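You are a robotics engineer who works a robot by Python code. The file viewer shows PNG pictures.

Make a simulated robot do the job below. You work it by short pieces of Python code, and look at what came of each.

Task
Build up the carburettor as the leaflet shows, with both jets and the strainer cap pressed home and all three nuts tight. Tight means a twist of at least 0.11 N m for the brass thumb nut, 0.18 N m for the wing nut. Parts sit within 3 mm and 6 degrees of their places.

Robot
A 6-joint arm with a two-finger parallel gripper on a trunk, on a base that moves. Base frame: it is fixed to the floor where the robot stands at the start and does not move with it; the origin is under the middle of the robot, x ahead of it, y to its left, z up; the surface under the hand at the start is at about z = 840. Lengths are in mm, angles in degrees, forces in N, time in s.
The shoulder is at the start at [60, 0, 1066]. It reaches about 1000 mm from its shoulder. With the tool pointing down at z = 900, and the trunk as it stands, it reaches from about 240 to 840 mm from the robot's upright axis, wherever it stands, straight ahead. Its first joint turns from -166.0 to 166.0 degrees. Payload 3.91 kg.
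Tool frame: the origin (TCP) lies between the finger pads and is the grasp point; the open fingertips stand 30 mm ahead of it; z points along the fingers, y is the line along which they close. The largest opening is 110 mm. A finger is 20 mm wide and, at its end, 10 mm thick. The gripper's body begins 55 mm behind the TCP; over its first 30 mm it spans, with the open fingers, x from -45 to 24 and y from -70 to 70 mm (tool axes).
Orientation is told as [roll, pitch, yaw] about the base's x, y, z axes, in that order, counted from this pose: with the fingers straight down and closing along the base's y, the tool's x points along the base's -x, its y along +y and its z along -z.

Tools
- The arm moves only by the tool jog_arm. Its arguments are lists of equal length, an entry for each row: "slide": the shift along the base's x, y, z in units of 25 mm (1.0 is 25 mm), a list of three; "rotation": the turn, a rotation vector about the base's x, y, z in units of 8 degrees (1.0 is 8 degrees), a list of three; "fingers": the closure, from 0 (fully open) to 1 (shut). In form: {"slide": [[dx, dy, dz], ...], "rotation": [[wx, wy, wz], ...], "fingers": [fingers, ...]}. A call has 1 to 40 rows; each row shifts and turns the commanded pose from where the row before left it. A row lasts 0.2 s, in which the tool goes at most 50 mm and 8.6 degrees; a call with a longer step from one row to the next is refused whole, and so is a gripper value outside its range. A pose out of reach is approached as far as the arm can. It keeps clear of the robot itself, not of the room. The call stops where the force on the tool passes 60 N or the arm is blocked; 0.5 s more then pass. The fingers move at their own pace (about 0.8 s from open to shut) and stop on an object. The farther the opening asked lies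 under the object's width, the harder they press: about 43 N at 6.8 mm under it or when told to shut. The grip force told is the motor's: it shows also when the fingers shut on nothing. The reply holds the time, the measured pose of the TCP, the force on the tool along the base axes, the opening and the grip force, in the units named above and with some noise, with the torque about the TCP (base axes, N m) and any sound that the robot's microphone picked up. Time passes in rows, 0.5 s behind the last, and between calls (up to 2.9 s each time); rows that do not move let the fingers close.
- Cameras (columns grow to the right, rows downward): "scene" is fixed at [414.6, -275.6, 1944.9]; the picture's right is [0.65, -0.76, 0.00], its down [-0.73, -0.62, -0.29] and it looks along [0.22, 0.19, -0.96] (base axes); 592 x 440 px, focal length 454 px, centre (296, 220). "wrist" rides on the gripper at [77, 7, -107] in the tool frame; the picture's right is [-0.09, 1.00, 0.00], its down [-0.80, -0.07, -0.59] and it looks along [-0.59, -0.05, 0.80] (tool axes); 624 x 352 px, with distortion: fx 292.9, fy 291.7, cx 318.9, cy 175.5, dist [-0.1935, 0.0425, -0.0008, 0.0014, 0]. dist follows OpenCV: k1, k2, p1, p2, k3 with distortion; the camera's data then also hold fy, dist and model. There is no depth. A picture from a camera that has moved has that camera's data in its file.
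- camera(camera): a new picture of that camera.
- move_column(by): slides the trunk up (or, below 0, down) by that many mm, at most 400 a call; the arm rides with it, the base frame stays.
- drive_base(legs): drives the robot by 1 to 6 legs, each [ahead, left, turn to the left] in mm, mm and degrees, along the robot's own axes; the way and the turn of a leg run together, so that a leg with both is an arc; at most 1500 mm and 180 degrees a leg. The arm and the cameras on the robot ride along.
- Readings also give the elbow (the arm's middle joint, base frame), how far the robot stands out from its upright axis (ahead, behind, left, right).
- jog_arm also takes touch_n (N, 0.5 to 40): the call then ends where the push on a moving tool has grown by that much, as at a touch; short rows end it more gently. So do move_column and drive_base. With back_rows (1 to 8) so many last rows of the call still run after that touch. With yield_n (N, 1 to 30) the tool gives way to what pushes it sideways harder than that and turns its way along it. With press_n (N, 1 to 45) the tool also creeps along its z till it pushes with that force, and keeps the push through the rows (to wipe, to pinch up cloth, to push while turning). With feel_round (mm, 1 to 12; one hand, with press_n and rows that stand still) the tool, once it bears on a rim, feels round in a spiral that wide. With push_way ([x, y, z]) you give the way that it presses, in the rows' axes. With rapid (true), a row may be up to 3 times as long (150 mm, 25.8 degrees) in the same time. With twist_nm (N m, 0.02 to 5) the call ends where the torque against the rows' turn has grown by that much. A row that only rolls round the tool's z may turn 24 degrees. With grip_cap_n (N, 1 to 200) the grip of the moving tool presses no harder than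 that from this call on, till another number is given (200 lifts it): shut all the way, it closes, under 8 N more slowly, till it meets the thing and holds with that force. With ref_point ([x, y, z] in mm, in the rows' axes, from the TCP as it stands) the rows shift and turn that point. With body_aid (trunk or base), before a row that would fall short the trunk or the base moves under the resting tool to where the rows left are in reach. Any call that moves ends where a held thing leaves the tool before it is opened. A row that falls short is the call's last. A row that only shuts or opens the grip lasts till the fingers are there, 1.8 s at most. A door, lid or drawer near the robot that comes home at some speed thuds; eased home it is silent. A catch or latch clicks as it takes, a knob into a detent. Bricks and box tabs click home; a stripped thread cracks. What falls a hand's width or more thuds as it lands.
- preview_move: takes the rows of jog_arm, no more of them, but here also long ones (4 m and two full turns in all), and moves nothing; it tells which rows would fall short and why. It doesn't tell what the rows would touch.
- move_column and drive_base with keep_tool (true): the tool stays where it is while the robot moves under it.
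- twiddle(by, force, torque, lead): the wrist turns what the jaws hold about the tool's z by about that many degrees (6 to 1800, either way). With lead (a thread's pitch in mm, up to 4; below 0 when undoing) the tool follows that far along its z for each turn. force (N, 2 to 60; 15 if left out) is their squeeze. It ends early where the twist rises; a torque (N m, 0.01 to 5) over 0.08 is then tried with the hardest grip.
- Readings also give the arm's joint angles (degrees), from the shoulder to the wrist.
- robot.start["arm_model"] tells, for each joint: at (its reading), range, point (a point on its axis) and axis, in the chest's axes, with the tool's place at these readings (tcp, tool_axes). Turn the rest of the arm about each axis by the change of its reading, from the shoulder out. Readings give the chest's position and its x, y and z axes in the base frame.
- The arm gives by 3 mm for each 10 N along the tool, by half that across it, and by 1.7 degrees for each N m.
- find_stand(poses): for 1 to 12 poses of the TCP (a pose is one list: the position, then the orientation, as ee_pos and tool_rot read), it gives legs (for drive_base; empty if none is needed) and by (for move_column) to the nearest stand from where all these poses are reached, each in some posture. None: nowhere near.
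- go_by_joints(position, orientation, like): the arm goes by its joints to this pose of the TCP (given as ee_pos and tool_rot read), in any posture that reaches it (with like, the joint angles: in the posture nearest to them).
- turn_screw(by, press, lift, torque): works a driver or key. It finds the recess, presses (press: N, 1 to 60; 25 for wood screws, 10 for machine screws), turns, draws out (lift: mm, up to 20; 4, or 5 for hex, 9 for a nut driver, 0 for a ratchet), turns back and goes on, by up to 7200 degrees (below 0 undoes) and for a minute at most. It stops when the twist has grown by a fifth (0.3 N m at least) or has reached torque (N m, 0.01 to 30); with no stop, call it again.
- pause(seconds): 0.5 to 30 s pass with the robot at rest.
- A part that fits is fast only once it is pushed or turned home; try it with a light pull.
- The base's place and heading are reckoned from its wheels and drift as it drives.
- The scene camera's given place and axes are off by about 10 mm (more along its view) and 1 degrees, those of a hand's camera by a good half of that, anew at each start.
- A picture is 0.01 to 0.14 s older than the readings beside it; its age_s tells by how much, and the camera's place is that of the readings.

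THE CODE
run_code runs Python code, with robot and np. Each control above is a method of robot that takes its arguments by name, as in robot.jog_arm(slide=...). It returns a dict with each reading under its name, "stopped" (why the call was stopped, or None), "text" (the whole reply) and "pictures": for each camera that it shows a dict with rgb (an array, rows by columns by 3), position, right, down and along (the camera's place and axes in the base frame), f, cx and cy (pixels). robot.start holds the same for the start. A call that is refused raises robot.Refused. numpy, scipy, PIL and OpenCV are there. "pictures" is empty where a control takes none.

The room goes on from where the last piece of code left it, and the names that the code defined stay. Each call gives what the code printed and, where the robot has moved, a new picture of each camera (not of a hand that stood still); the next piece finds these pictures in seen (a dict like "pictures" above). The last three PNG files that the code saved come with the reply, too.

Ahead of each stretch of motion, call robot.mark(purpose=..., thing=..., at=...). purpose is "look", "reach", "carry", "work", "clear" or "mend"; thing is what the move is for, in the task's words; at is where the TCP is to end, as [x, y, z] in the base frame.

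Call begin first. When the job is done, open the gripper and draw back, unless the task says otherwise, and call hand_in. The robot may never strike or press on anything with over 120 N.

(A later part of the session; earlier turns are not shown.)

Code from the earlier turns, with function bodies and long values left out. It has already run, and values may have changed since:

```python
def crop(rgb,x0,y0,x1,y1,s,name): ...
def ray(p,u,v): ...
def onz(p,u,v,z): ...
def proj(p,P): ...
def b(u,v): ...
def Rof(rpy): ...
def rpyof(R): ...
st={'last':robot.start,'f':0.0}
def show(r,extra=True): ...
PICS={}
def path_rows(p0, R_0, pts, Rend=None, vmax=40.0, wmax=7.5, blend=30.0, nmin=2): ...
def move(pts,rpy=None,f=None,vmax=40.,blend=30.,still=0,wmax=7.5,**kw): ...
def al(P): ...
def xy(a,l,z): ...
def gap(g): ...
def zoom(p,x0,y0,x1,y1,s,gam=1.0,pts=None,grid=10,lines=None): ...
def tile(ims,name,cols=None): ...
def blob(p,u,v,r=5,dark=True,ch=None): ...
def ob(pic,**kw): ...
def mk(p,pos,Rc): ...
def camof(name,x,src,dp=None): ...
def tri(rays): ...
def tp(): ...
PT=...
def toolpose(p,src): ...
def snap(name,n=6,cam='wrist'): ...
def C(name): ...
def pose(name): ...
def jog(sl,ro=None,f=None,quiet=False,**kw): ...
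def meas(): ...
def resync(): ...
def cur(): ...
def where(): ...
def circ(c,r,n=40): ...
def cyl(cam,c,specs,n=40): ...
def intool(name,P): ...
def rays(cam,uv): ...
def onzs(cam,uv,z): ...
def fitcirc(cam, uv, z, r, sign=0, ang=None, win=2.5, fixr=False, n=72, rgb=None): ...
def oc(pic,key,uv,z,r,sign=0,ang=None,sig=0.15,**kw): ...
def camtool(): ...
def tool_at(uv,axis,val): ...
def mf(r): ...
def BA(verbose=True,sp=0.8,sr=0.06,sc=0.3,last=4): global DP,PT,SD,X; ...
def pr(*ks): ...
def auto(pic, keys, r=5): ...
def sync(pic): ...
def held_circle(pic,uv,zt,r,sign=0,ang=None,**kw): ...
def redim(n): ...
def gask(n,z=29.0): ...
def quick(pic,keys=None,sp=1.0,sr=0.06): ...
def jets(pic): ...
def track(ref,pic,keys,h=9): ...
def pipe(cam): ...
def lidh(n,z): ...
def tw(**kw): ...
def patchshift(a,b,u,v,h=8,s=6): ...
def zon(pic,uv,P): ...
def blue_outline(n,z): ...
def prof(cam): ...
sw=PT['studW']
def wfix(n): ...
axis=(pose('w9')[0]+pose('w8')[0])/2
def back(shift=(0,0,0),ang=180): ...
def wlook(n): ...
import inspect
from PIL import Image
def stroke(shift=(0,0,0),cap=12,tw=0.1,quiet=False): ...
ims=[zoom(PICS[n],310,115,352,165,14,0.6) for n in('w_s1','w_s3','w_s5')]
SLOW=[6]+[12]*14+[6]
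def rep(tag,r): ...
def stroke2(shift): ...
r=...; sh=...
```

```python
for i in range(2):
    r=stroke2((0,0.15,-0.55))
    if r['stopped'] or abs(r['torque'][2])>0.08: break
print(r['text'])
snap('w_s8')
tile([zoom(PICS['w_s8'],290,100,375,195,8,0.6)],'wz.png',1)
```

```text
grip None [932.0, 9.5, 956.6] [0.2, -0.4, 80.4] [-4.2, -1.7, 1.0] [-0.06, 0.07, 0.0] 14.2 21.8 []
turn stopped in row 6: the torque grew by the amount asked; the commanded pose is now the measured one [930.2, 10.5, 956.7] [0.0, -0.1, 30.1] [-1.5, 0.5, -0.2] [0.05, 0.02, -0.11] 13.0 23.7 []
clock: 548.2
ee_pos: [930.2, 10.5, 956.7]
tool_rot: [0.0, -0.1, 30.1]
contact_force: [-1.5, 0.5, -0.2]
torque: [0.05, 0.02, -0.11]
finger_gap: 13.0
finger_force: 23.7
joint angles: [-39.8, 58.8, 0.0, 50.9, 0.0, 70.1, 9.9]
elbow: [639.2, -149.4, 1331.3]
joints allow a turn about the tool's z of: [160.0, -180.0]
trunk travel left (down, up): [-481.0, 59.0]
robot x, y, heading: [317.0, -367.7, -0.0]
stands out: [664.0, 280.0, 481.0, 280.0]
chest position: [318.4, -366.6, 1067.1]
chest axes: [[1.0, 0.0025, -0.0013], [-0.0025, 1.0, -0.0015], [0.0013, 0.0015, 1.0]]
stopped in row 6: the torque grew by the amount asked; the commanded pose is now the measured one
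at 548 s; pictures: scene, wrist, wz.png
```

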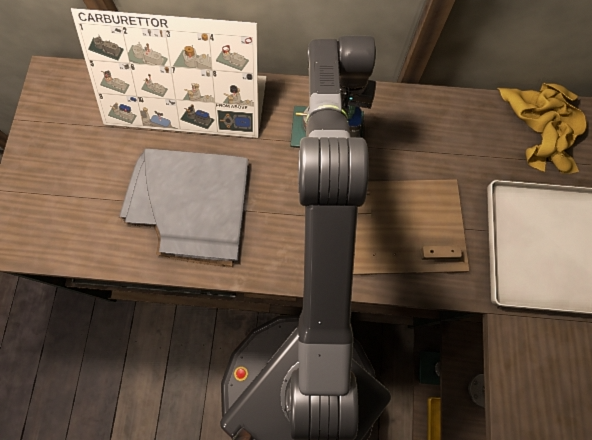

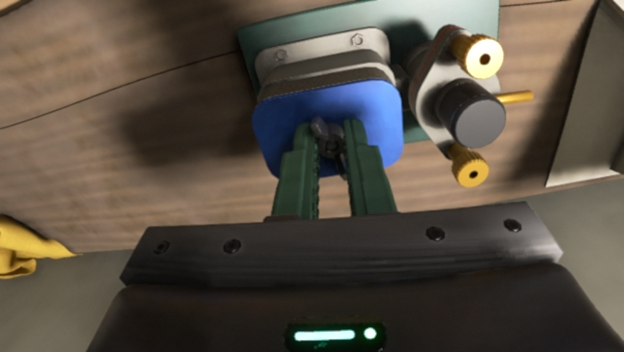

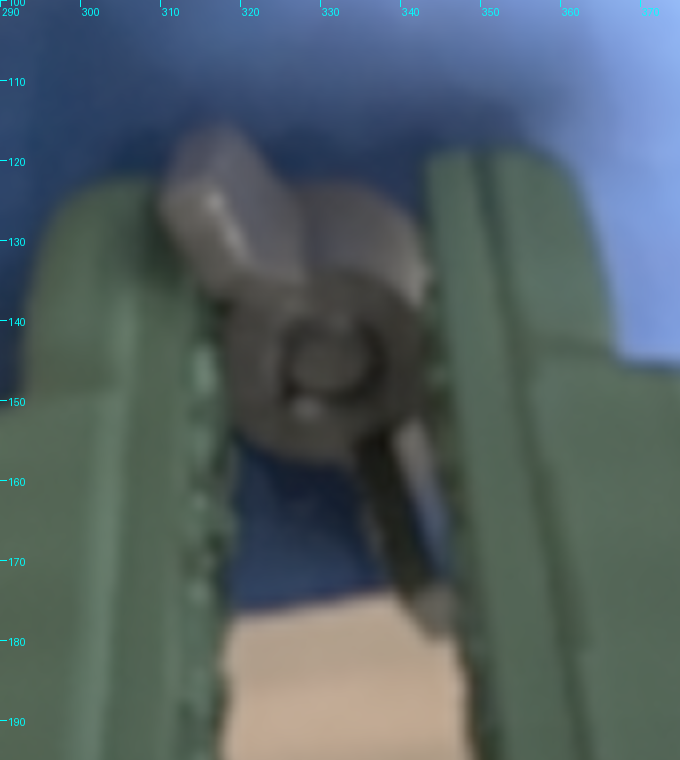

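```python
def tq(r): return r['torque'][2]
r=jog([[0,0,0]]*3,None,f=1,quiet=True,grip_cap_n=200); rep('hard',r)
print(r['text'])
log=[]
step=0.3
for i in range(8):
    r=jog([[0,0,0]]*3,[[0,0,-step],[0,0,0],[0,0,0]],f=1,quiet=True); rep('step %.1f'%step,r); log.append(tq(r))
    if tq(r)>=0.25 or 'heard' in r['text']: break
    if len(log)>=2 and log[-1]-log[-2]<0.04: step=0.6
    else: step=0.3
snap('w_s9')
tile([zoom(PICS[n],290,100,375,195,8,0.6) for n in('w_s8','w_s9')],'wz.png',2)
```

```text
hard None [930.2, 10.6, 956.7] [0.0, -0.2, 30.5] [-1.2, -1.7, 0.6] [0.04, -0.01, -0.06] 12.7 42.6 []
clock: 548.9
ee_pos: [930.2, 10.6, 956.7]
tool_rot: [0.0, -0.2, 30.5]
contact_force: [-1.2, -1.7, 0.6]
mean force: [-1.62, -1.07, -0.1]
torque: [0.04, -0.01, -0.06]
finger_gap: 12.7
finger_force: 42.6
joint angles: [-39.8, 58.8, 0.0, 50.8, 0.0, 70.3, 9.5]
elbow: [639.2, -149.4, 1331.3]
joints allow a turn about the tool's z of: [160.0, -180.0]
trunk travel left (down, up): [-481.0, 59.0]
robot x, y, heading: [317.0, -367.7, -0.0]
stands out: [664.0, 280.0, 481.0, 280.0]
chest position: [318.5, -366.8, 1067.1]
chest axes: [[1.0, 0.0025, -0.0013], [-0.0026, 1.0, -0.0014], [0.0013, 0.0014, 1.0]]
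step 0.3 None [930.1, 10.5, 956.7] [0.0, -0.2, 30.1] [0.4, -1.1, -0.7] [-0.06, 0.13, 0.08] 12.7 42.6 []
step 0.3 None [930.1, 10.5, 956.7] [0.1, -0.2, 30.1] [-0.2, -1.4, 0.3] [-0.05, 0.15, 0.06] 12.7 42.8 []
step 0.6 None [930.2, 10.5, 956.7] [0.2, -0.3, 29.6] [-1.3, 0.6, 0.3] [0.07, 0.0, 0.07] 12.7 42.7 []
step 0.6 None [930.2, 10.5, 956.7] [0.0, -0.2, 28.6] [-2.9, -0.3, 0.3] [0.04, 0.0, 0.09] 12.7 43.0 []
step 0.6 None [930.2, 10.6, 956.7] [0.0, -0.1, 28.2] [-2.0, -1.1, -0.6] [0.02, -0.02, 0.06] 12.7 43.0 []
step 0.6 None [930.2, 10.6, 956.7] [0.0, -0.2, 27.7] [-1.8, -2.1, 0.0] [0.06, -0.02, 0.08] 12.7 43.2 []
step 0.6 None [930.2, 10.6, 956.7] [0.0, -0.1, 27.1] [2.3, 1.1, 0.0] [0.01, -0.03, 0.11] 12.7 43.5 []
step 0.6 None [930.1, 10.6, 956.7] [0.0, -0.1, 26.6] [2.5, 2.5, 0.0] [0.04, -0.04, 0.13] 12.7 43.3 []
at 555 s; pictures: scene, wrist, wz.png
```

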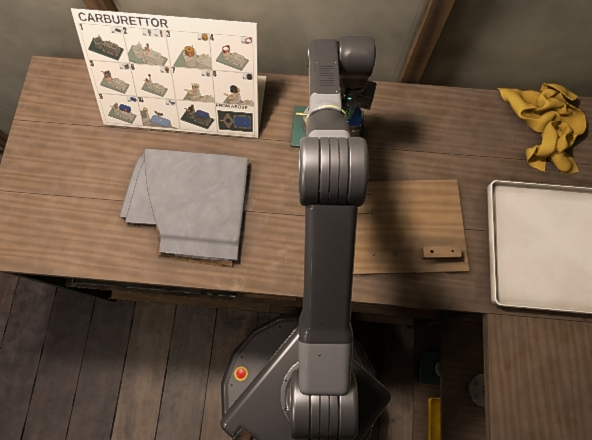

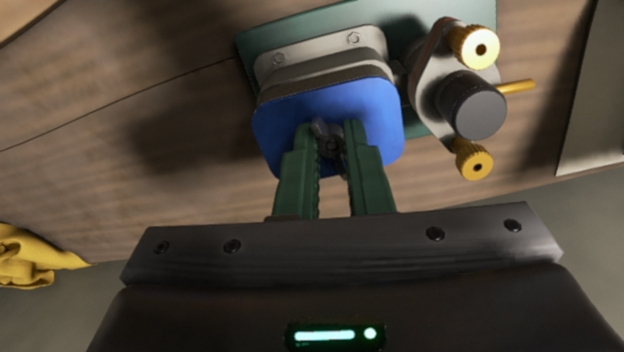

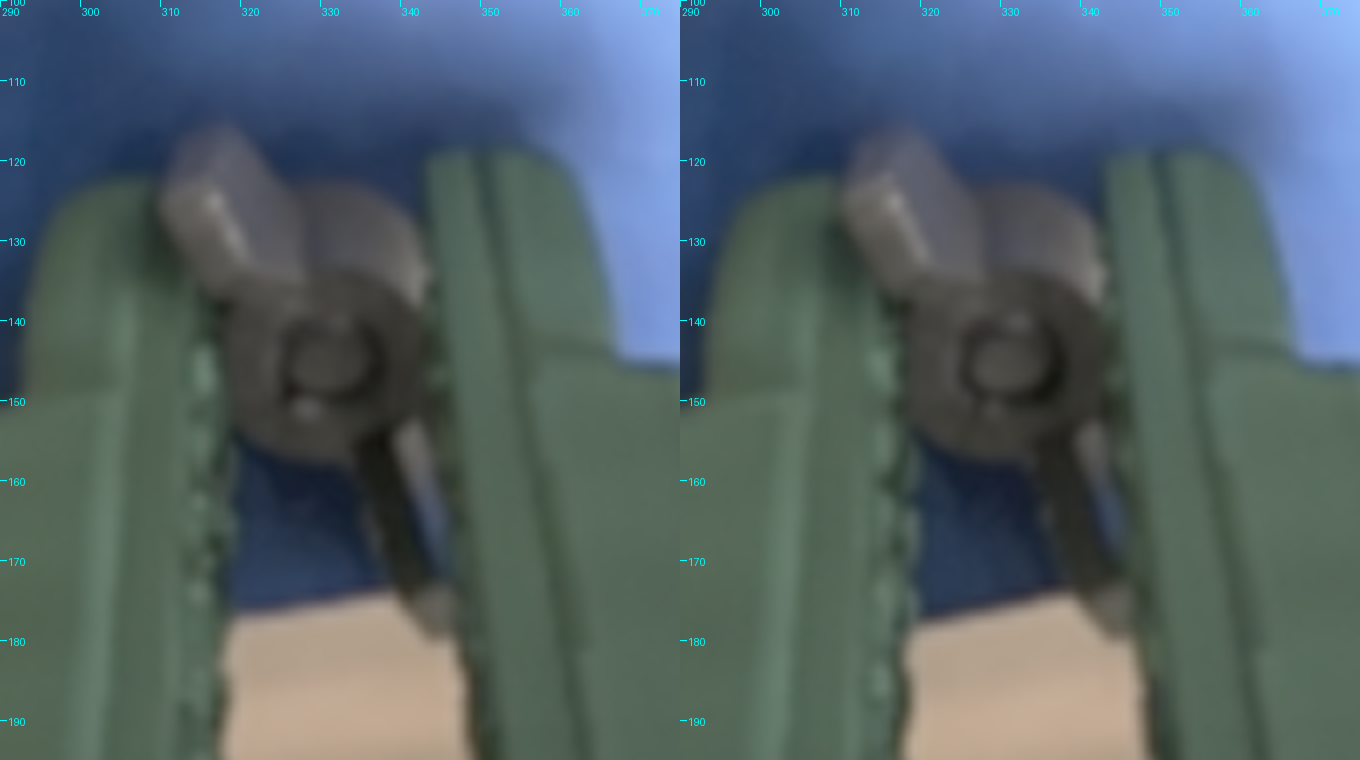

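```python
r=jog([[0,0,0]]*32,[[0,0,-1.0]]*32,f=1,quiet=True,twist_nm=0.14); rep('turn',r)
print(r['text'])
snap('w_s10')
tile([zoom(PICS[n],290,100,375,195,8,0.6) for n in('w_s9','w_s10')],'wz.png',2)
```

```text
turn stopped in row 16: the torque grew by the amount asked; the commanded pose is now the measured one [930.1, 10.8, 956.7] [0.0, 0.0, 12.2] [0.0, -0.5, 0.1] [0.03, -0.03, -0.1] 12.7 42.6 []
clock: 559.7
ee_pos: [930.1, 10.8, 956.7]
tool_rot: [0.0, 0.0, 12.2]
contact_force: [0.0, -0.5, 0.1]
torque: [0.03, -0.03, -0.1]
finger_gap: 12.7
finger_force: 42.6
joint angles: [-39.8, 58.8, 0.0, 50.8, 0.1, 70.2, 27.9]
elbow: [638.2, -148.0, 1333.5]
joints allow a turn about the tool's z of: [140.0, -200.0]
trunk travel left (down, up): [-481.0, 59.0]
robot x, y, heading: [317.0, -367.7, -0.0]
stands out: [664.0, 280.0, 481.0, 280.0]
chest position: [318.7, -366.1, 1065.4]
chest axes: [[1.0, 0.0025, -0.0013], [-0.0025, 1.0, -0.0015], [0.0013, 0.0015, 1.0]]
stopped in row 16: the torque grew by the amount asked; the commanded pose is now the measured one
at 560 s; pictures: scene, wrist, wz.png
```

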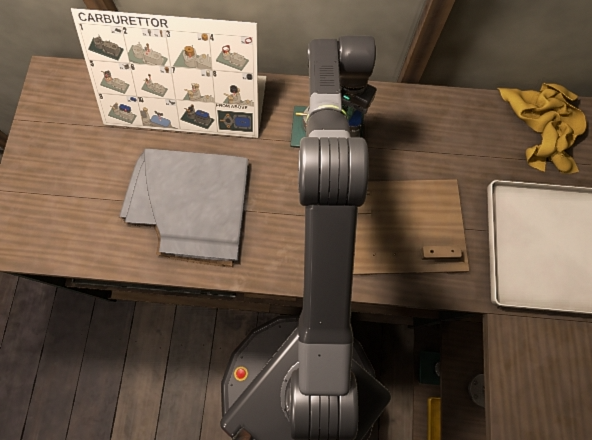

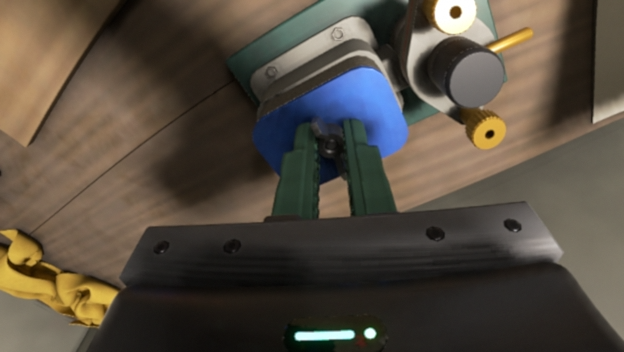

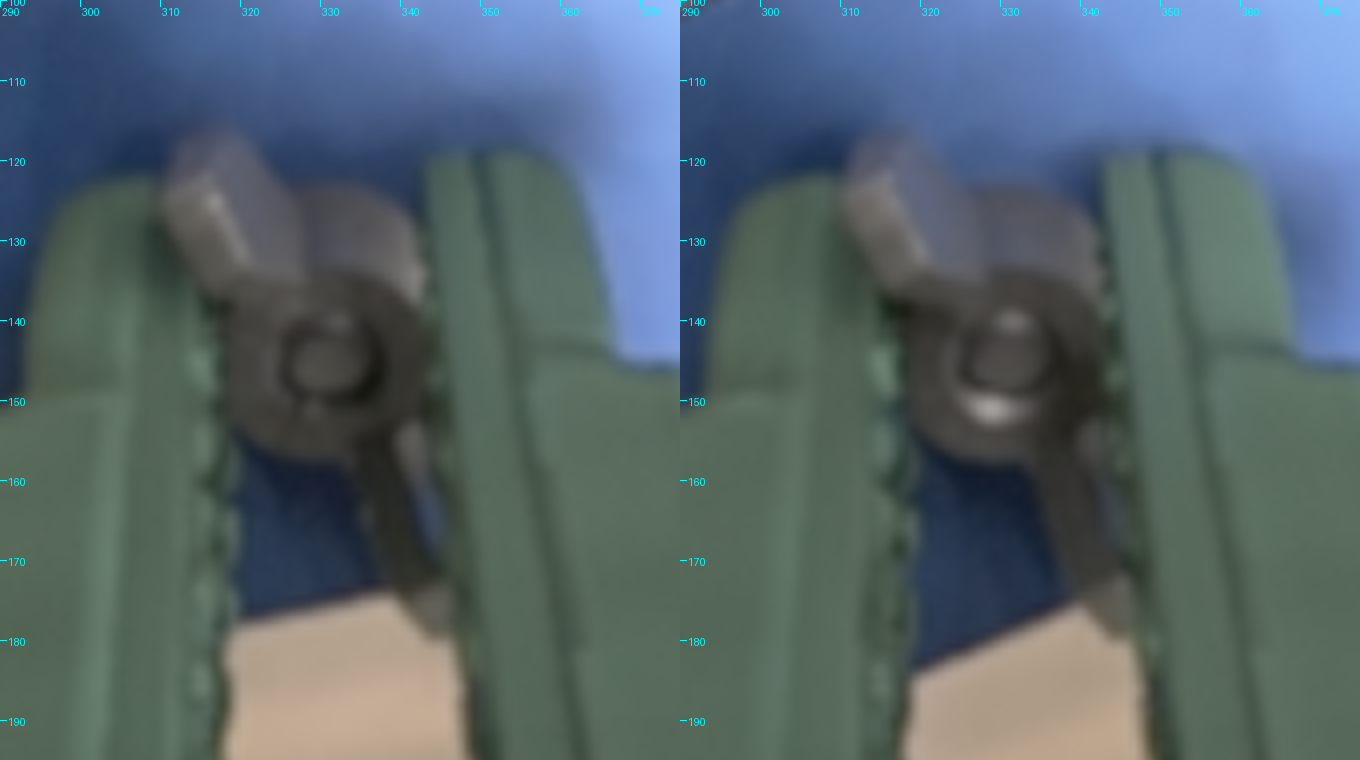

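```python
log=[]
for i,step in enumerate([0.45,0.3,0.3,0.3,0.3]):
    r=jog([[0,0,0]]*3,[[0,0,-step],[0,0,0],[0,0,0]],f=1,quiet=True); rep('step %.2f'%step,r); log.append(tq(r))
    if tq(r)>=0.27 or 'heard' in r['text'] or (len(log)>=2 and min(log[-2:])>=0.22): break
```

```text
step 0.45 None [930.2, 10.8, 956.7] [0.2, 0.0, 12.0] [-3.3, 1.3, 0.5] [0.02, -0.09, 0.1] 12.7 43.3 []
step 0.30 None [930.2, 10.8, 956.7] [0.1, 0.1, 11.6] [-1.0, -0.1, 0.1] [0.07, -0.09, 0.14] 12.7 42.7 []
step 0.30 None [930.2, 10.8, 956.7] [0.2, 0.1, 11.4] [1.5, 1.1, -0.2] [0.11, -0.02, 0.17] 12.7 42.9 []
step 0.30 None [930.2, 10.8, 956.7] [0.1, 0.1, 11.1] [1.0, -0.5, -0.1] [-0.1, -0.02, 0.15] 12.7 43.1 []
step 0.30 None [930.2, 10.8, 956.7] [0.1, 0.2, 10.8] [2.6, 1.2, -0.5] [0.09, 0.05, 0.13] 12.7 42.7 []
at 563 s; pictures: scene, wrist
```

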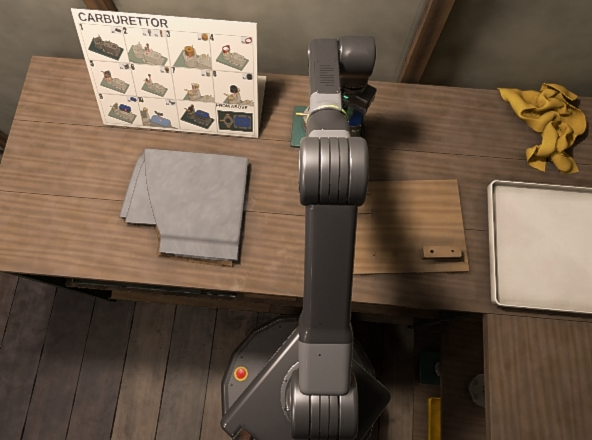

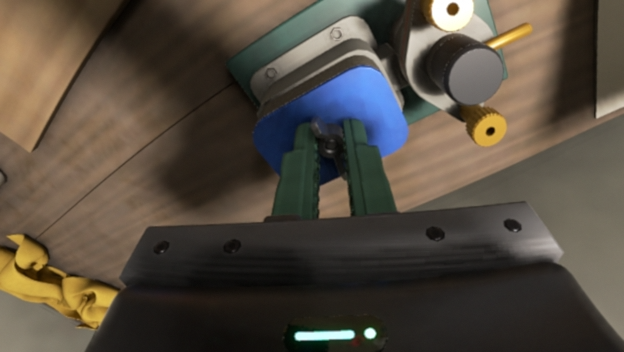

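```python
rows=[1.0]+[2.0]*10+[0.7,0.3,0,0]
r=jog([[0,0,0]]*len(rows),[[0,0,-a] for a in rows],f=1,quiet=True,twist_nm=0.27); rep('turn',r)
T=[]
for k in range(4):
    q=robot.camera(camera='wrist'); T.append(q.get('torque'))
print(T)
snap('w_s11')
tile([zoom(PICS[n],290,100,375,195,8,0.6) for n in('w_s10','w_s11')],'wz.png',2)
```

```text
turn stopped in row 7: the torque grew by the amount asked; the commanded pose is now the measured one [930.4, 11.0, 956.7] [0.1, 0.1, -1.0] [-0.7, -1.5, -0.4] [0.1, -0.05, 0.02] 12.8 43.1 []
[None, None, None, None]
at 567 s; pictures: scene, wrist, wz.png
```

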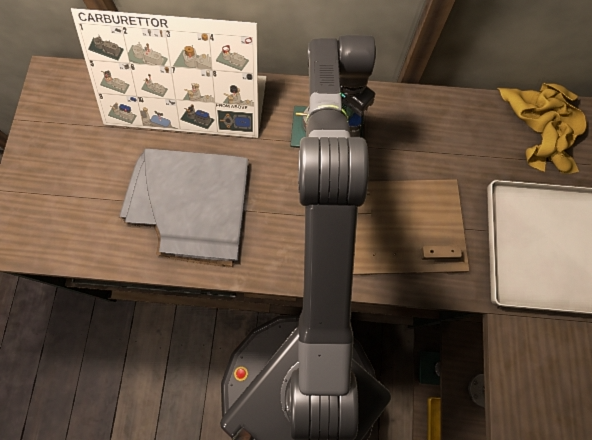

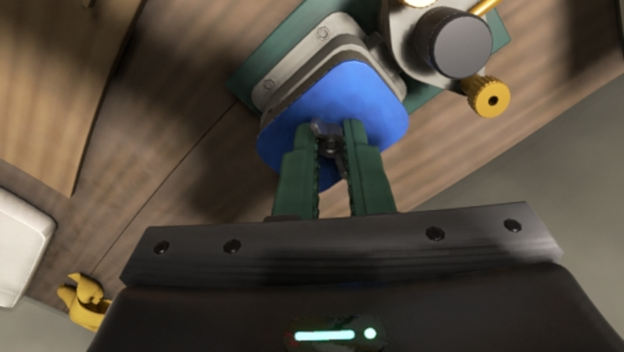

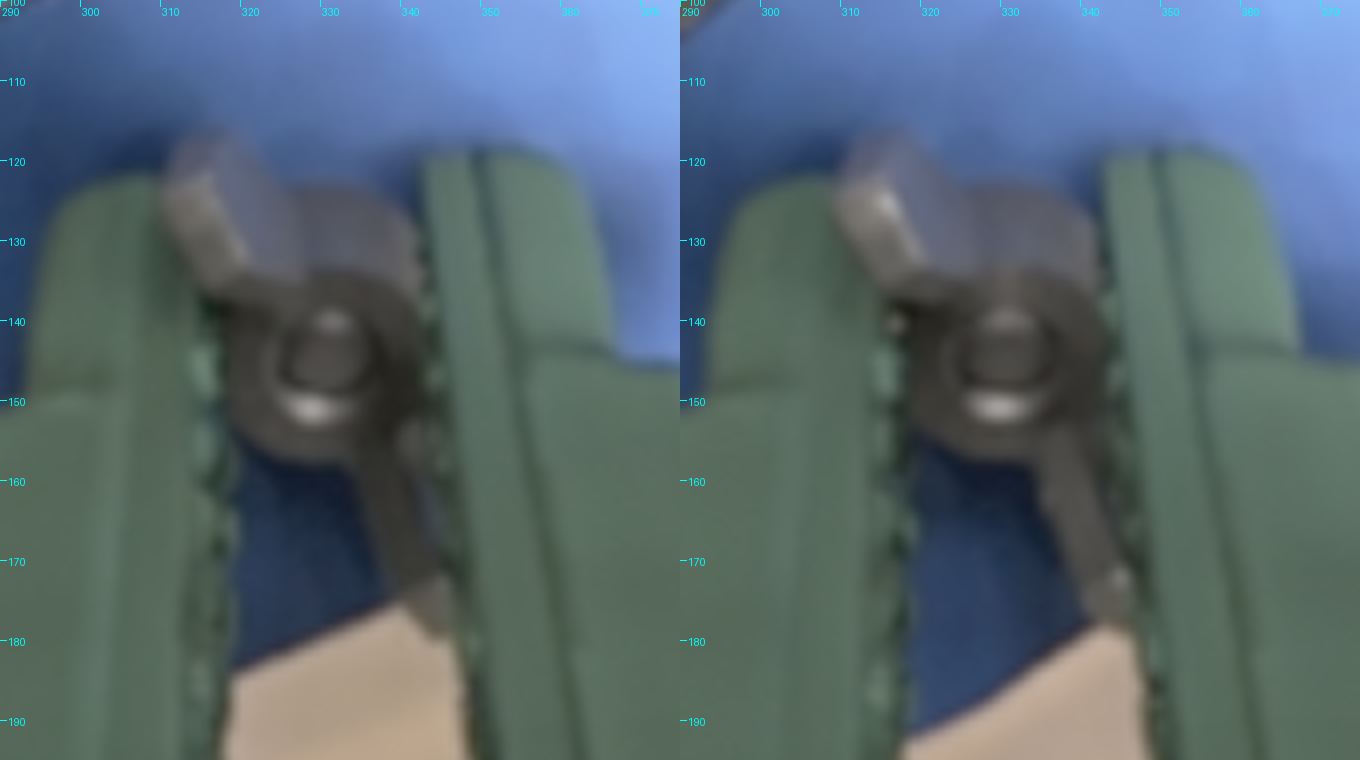

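```python
log=[]
for i,step in enumerate([0.45,0.3,0.3,0.3]):
    r=jog([[0,0,0]]*3,[[0,0,-step],[0,0,0],[0,0,0]],f=1,quiet=True); rep('step %.2f'%step,r); log.append(tq(r))
    if tq(r)>=0.27 or 'heard' in r['text'] or (len(log)>=2 and min(log[-2:])>=0.22): break
```

```text
step 0.45 None [930.4, 11.0, 956.7] [0.1, 0.2, -1.0] [-2.6, 1.1, -1.0] [-0.01, -0.03, 0.27] 12.7 43.0 []
at 568 s; pictures: scene, wrist
```

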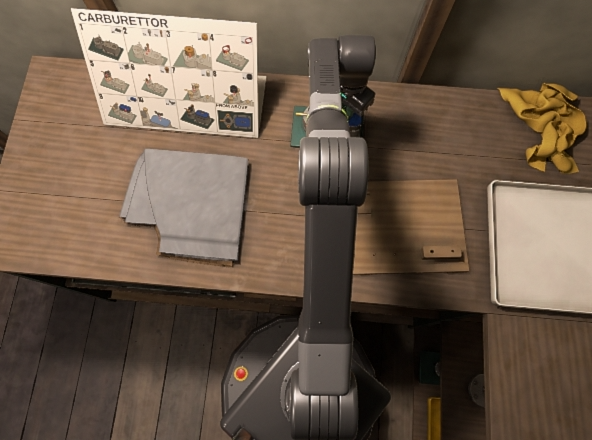

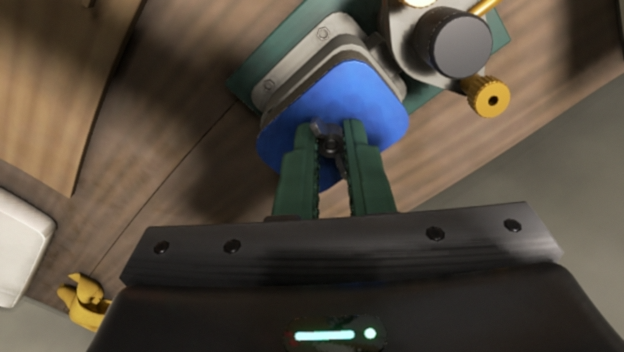

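```python
for k in range(3):
    q=robot.pause(seconds=0.5); print(q['tool_rot'],q['torque'],q['contact_force'])
st['last']=q
snap('w_s12')
n='w_s12'
oc(n,'nutF',proj(C(n),PT['nutF'])[0],935.2,2.5,1,win=4,sig=.5); quick(n)
def rr(c,yaw,hx,hy,r,z,n=12):
    pts=[]
    for sx,sy,a0 in((1,1,0),(-1,1,90),(-1,-1,180),(1,-1,270)):
        for a in np.radians(np.linspace(a0,a0+90,n)): pts.append([sx*(hx-r)+r*np.cos(a),sy*(hy-r)+r*np.sin(a)])
    pts=np.array(pts); c_,s_=np.cos(np.radians(yaw)),np.sin(np.radians(yaw))
    return np.c_[pts@np.array([[c_,s_],[-s_,c_]])+c[:2],np.full(len(pts),z)]
Pc=proj(C(n),rr(np.array(axis),35.9,28,42,13,922.3))
tile([zoom(PICS[n],220,0,440,210,5,0.7,pts=Pc)],'wz.png',1)
```

```text
[0.0, 0.2, -1.0] [-0.07, 0.13, 0.15] [-3.2, -0.2, -0.6]
[0.0, 0.3, -1.1] [-0.04, 0.18, 0.17] [-2.8, 1.1, 0.8]
[0.0, 0.3, -1.1] [-0.12, 0.15, 0.12] [-1.9, 1.9, -0.7]
w_s12 nutF [492.63  99.69] r 2.62 [912.28  95.1  935.2 ]
quick w_s12 [ 0.28 -0.24 -0.02 -0.   -0.   -0.  ] [930.93  11.07 956.15] {'nutF': [-0.03, 0.03]}
at 569 s; pictures: scene, wrist, wz.png
```

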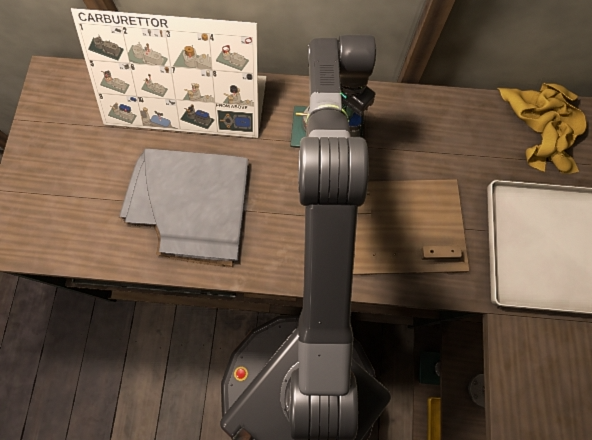

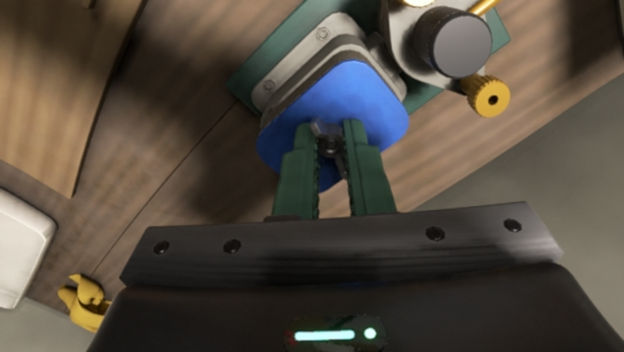

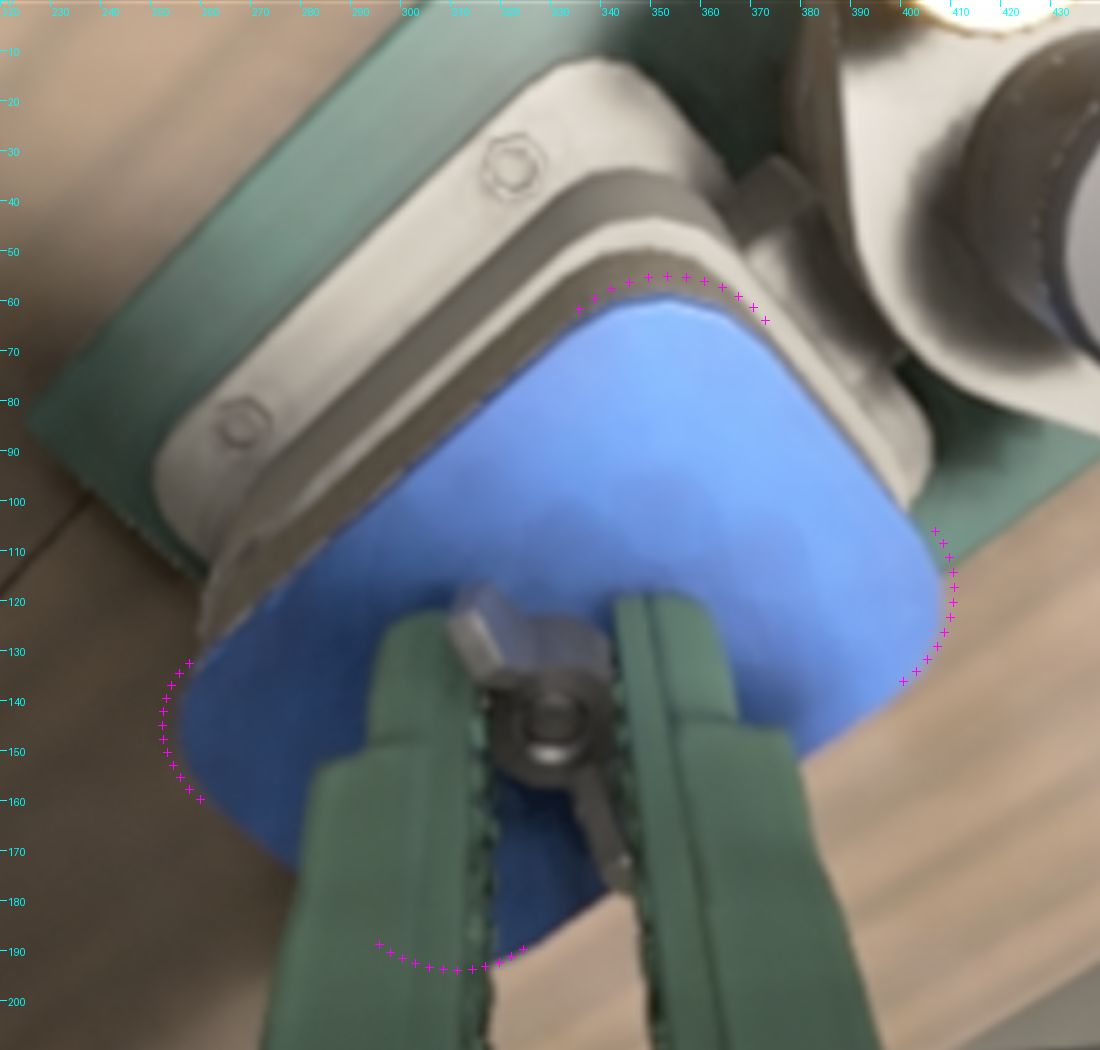

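```python
log=[]
for i,step in enumerate([0.3,0.3,0.3]):
    r=jog([[0,0,0]]*3,[[0,0,-step],[0,0,0],[0,0,0]],f=1,quiet=True); rep('step %.2f'%step,r); log.append(tq(r))
    if tq(r)>=0.33 or 'heard' in r['text']: break
snap('w_s13')
tile([zoom(PICS[n],290,100,375,195,8,0.6) for n in('w_s12','w_s13')],'wz.png',2)
```

```text
step 0.30 None [930.5, 11.0, 956.7] [0.0, 0.3, -1.1] [-3.3, -2.1, 1.3] [0.11, 0.05, 0.17] 12.7 43.7 []
step 0.30 None [930.5, 11.0, 956.7] [-0.1, 0.2, -1.3] [0.3, -1.0, 0.8] [-0.02, 0.09, 0.12] 12.7 43.4 []
step 0.30 None [930.5, 11.0, 956.7] [0.1, 0.3, -1.8] [-1.4, 0.7, -0.6] [0.1, -0.05, 0.37] 12.8 43.4 []
at 571 s; pictures: scene, wrist, wz.png
```

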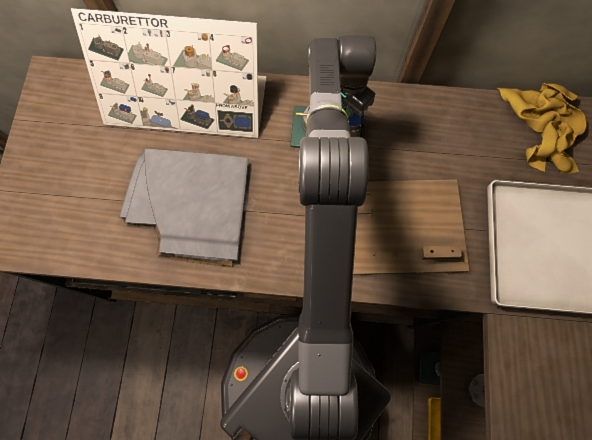

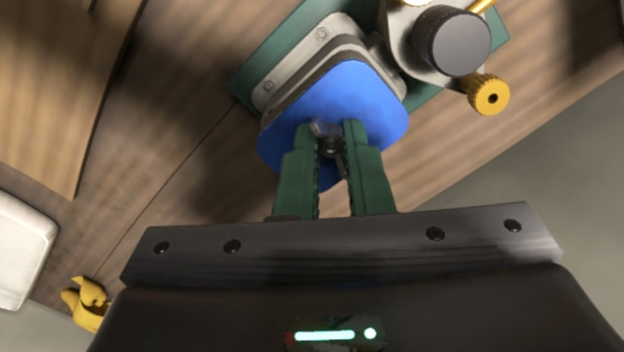

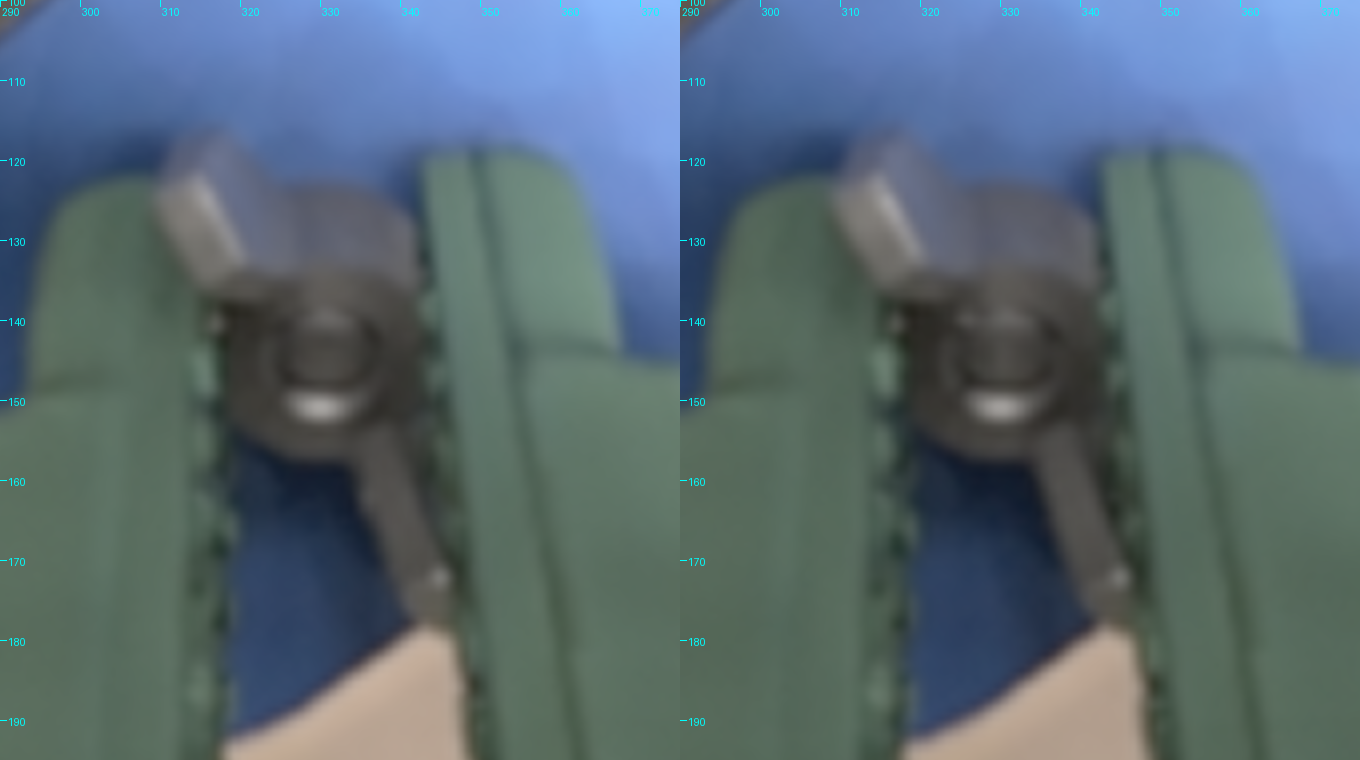

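```python
r=jog([[0,0,0]]*12,[[0,0,-1.0]]*12,f=1,quiet=True,twist_nm=0.3); rep('turn',r)
snap('w_s14')
tile([zoom(PICS[n],290,100,375,195,8,0.6) for n in('w_s13','w_s14')],'wz.png',2)
```

```text
turn None [930.4, 10.9, 956.6] [0.2, 0.0, -13.3] [-0.4, -1.5, -0.2] [-0.17, 0.28, 0.57] 13.4 43.3 []
at 576 s; pictures: scene, wrist, wz.png
```

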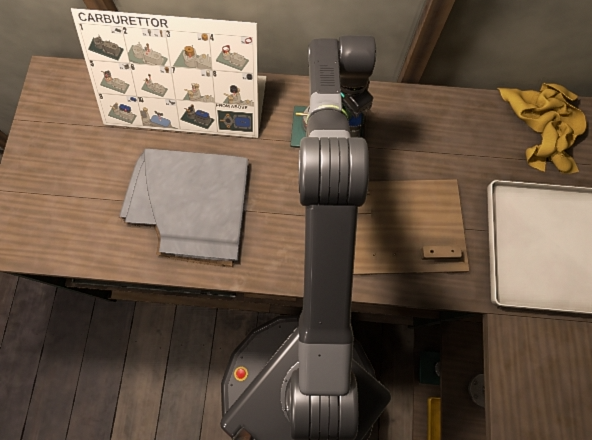

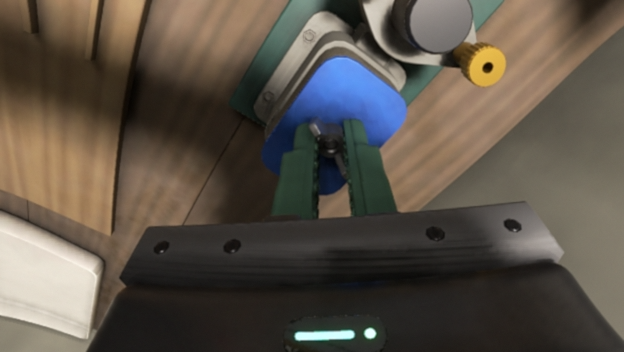

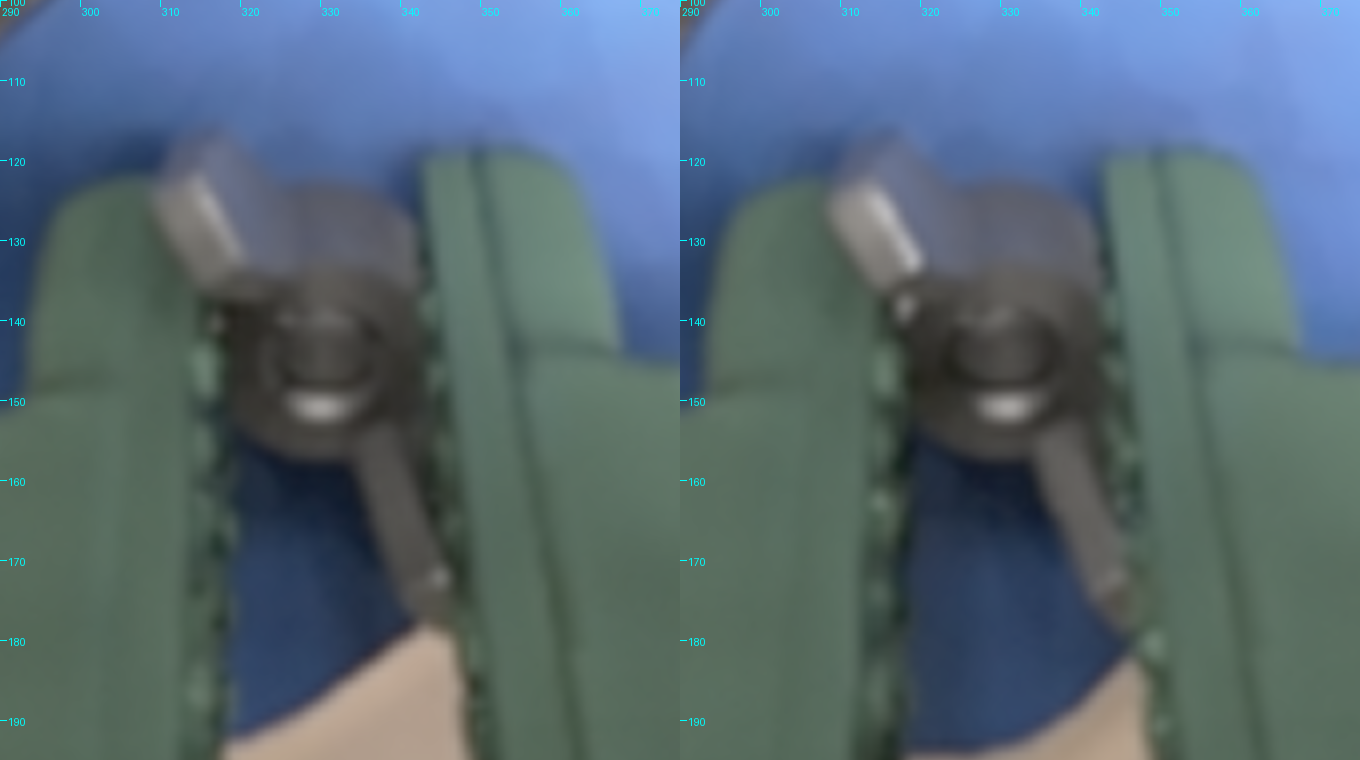

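```python
resync()
robot.mark(purpose='clear',thing='wing nut',at=[830,25,1060])
r=jog([[0,0,0]],None,f=gap(50),quiet=True); rep('open',r)
p0=cur()[0]
r=move([[p0[0],p0[1],1005],[830,25,1060]],[0,0,-13],f=gap(70))
snap('fin')
im=np.clip(PICS['fin']['rgb'],0,255).astype('uint8')
Image.fromarray(im).resize((1872,1056),Image.LANCZOS).save('fin.png')
```

```text
open None [930.1, 11.0, 956.5] [0.1, 0.1, -14.2] [-0.1, 0.2, 0.6] [-0.02, 0.04, -0.05] 50.2 0.0 []
{'clock': 578.7, 'ee_pos': [832.2, 24.8, 1060.1], 'tool_rot': [0.0, 0.2, -14.2], 'contact_force': [-0.7, -1.3, 0.6], 'torque': [-0.01, 0.01, -0.02], 'finger_gap': 69.9, 'finger_force': 0.0} stopped: None
   | joints allow a turn about the tool's z of: [110.0, -230.0]
at 579 s; pictures: scene, wrist, fin.png
```

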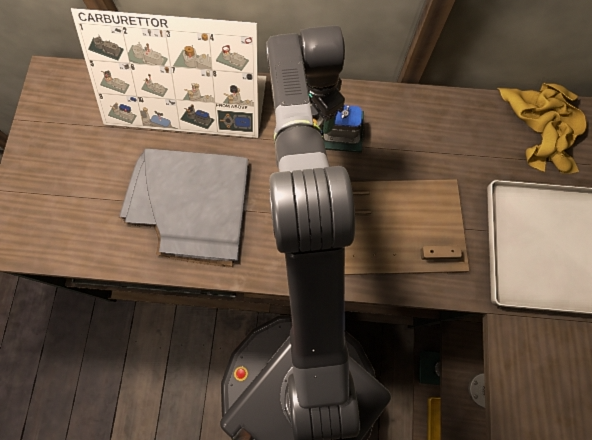

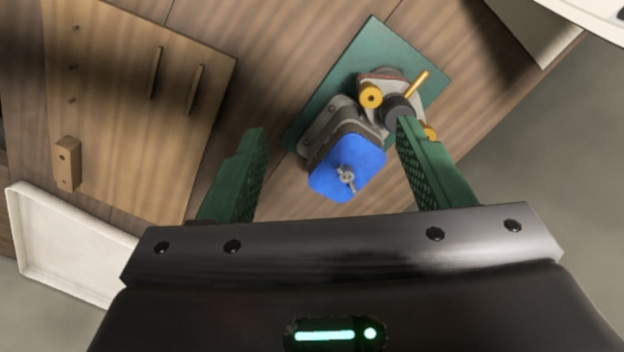

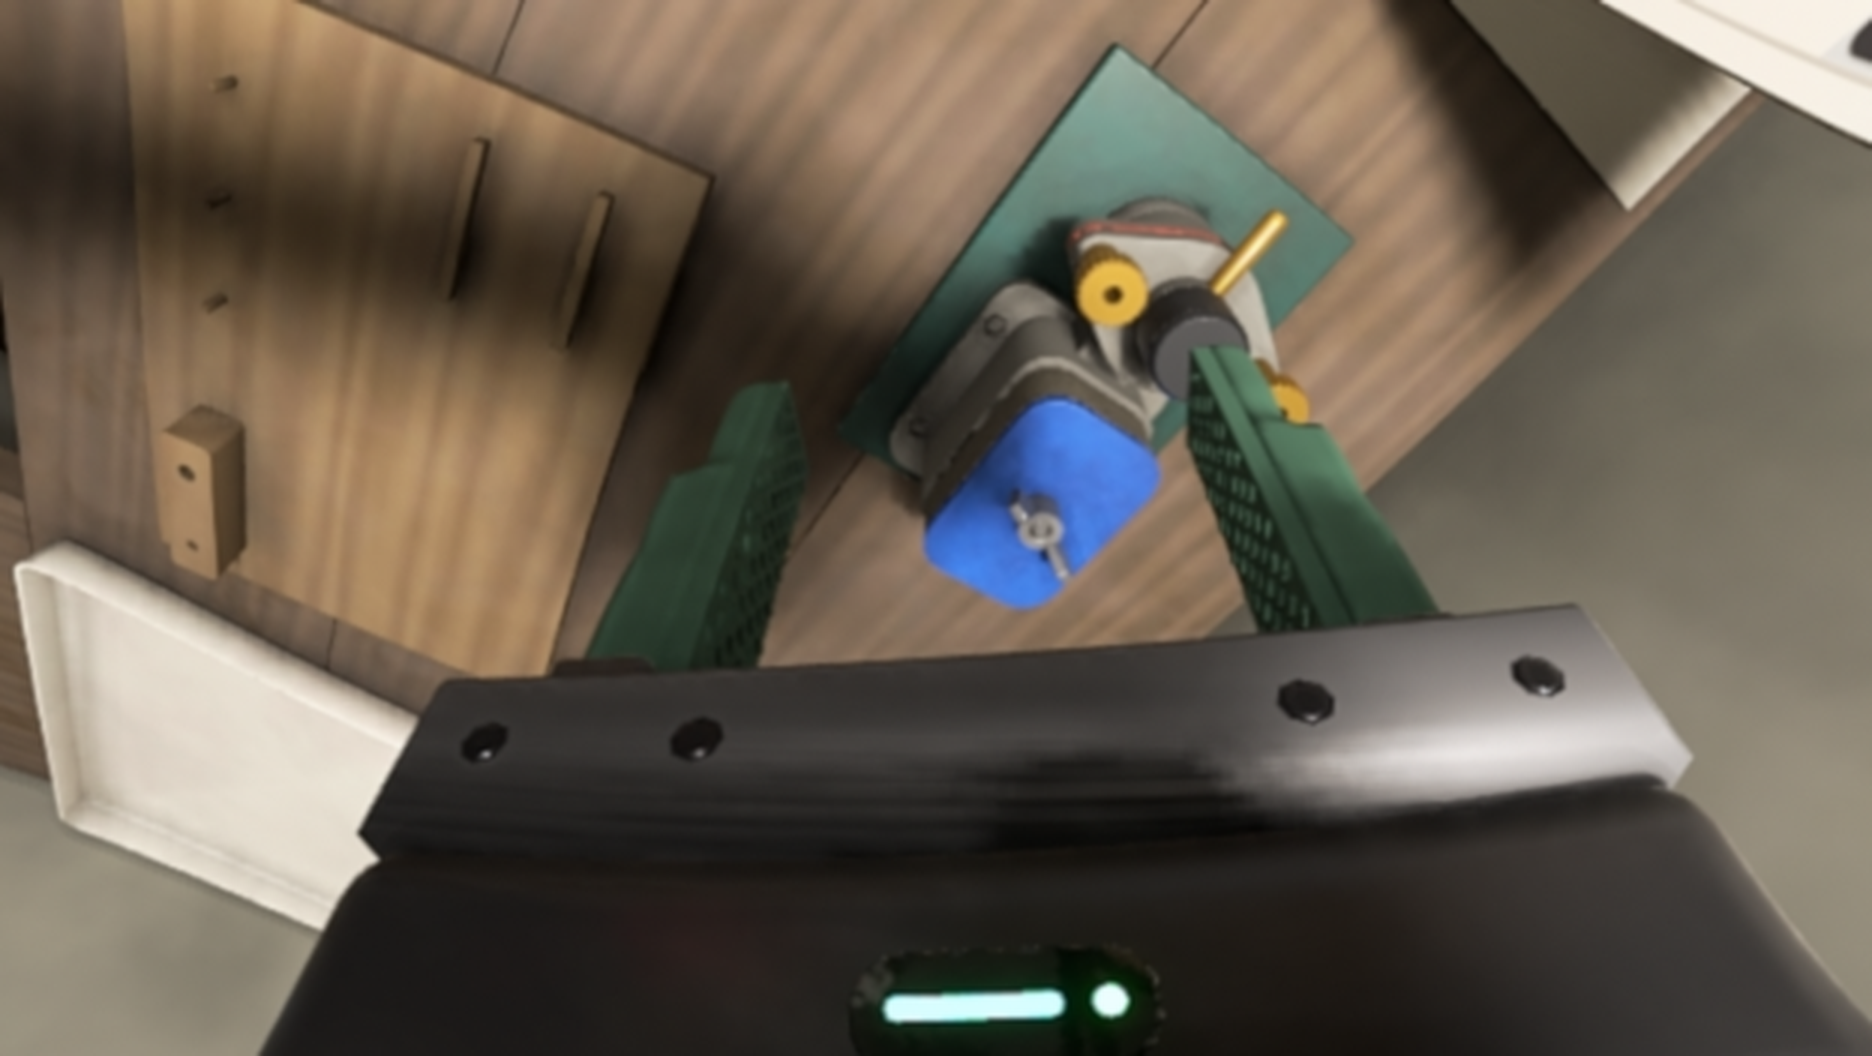

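```python
n='fin'
oc(n,'nutN',proj(C(n),PT['nutN'])[0],935.2,2.55,1,win=4); quick(n)
old=PT['cover']; PT['cover']=np.array([931.2,10.8,922.3])+np.r_[-np.sin(np.radians(35.9)),np.cos(np.radians(35.9)),0]*24
src=inspect.getsource(blue_outline).replace('[846,-202,36,28,42,13]','[931,11,36,27,41,13]').replace('def blue_outline','def blue_outline2')
exec(src); x=blue_outline2(n,922.3); PT['cover']=old
Pc=proj(C(n),rr(x[:2],x[2],x[3],x[4],x[5],922.3))
sc=robot.camera(camera='scene')['pictures']['scene']
tile([zoom(PICS[n],275,50,450,215,6,0.8,pts=Pc),zoom(sc,300,85,385,165,10,0.8)],'wz.png',2)
```

```text
fin nutN [370.61  97.89] r 2.46 [856.88  54.82 935.2 ]
quick fin [ 0.33  0.07  0.14  0.   -0.   -0.  ] [ 831.78   24.95 1060.36] {'nutN': [0.0, 0.01]}
fin [931.82  11.55  35.69  27.91  42.07  14.07] 0.40420456223268886
at 579 s; pictures: none, as the robot has not moved
```

Request:
hand_in()

```text
Handed in.
```

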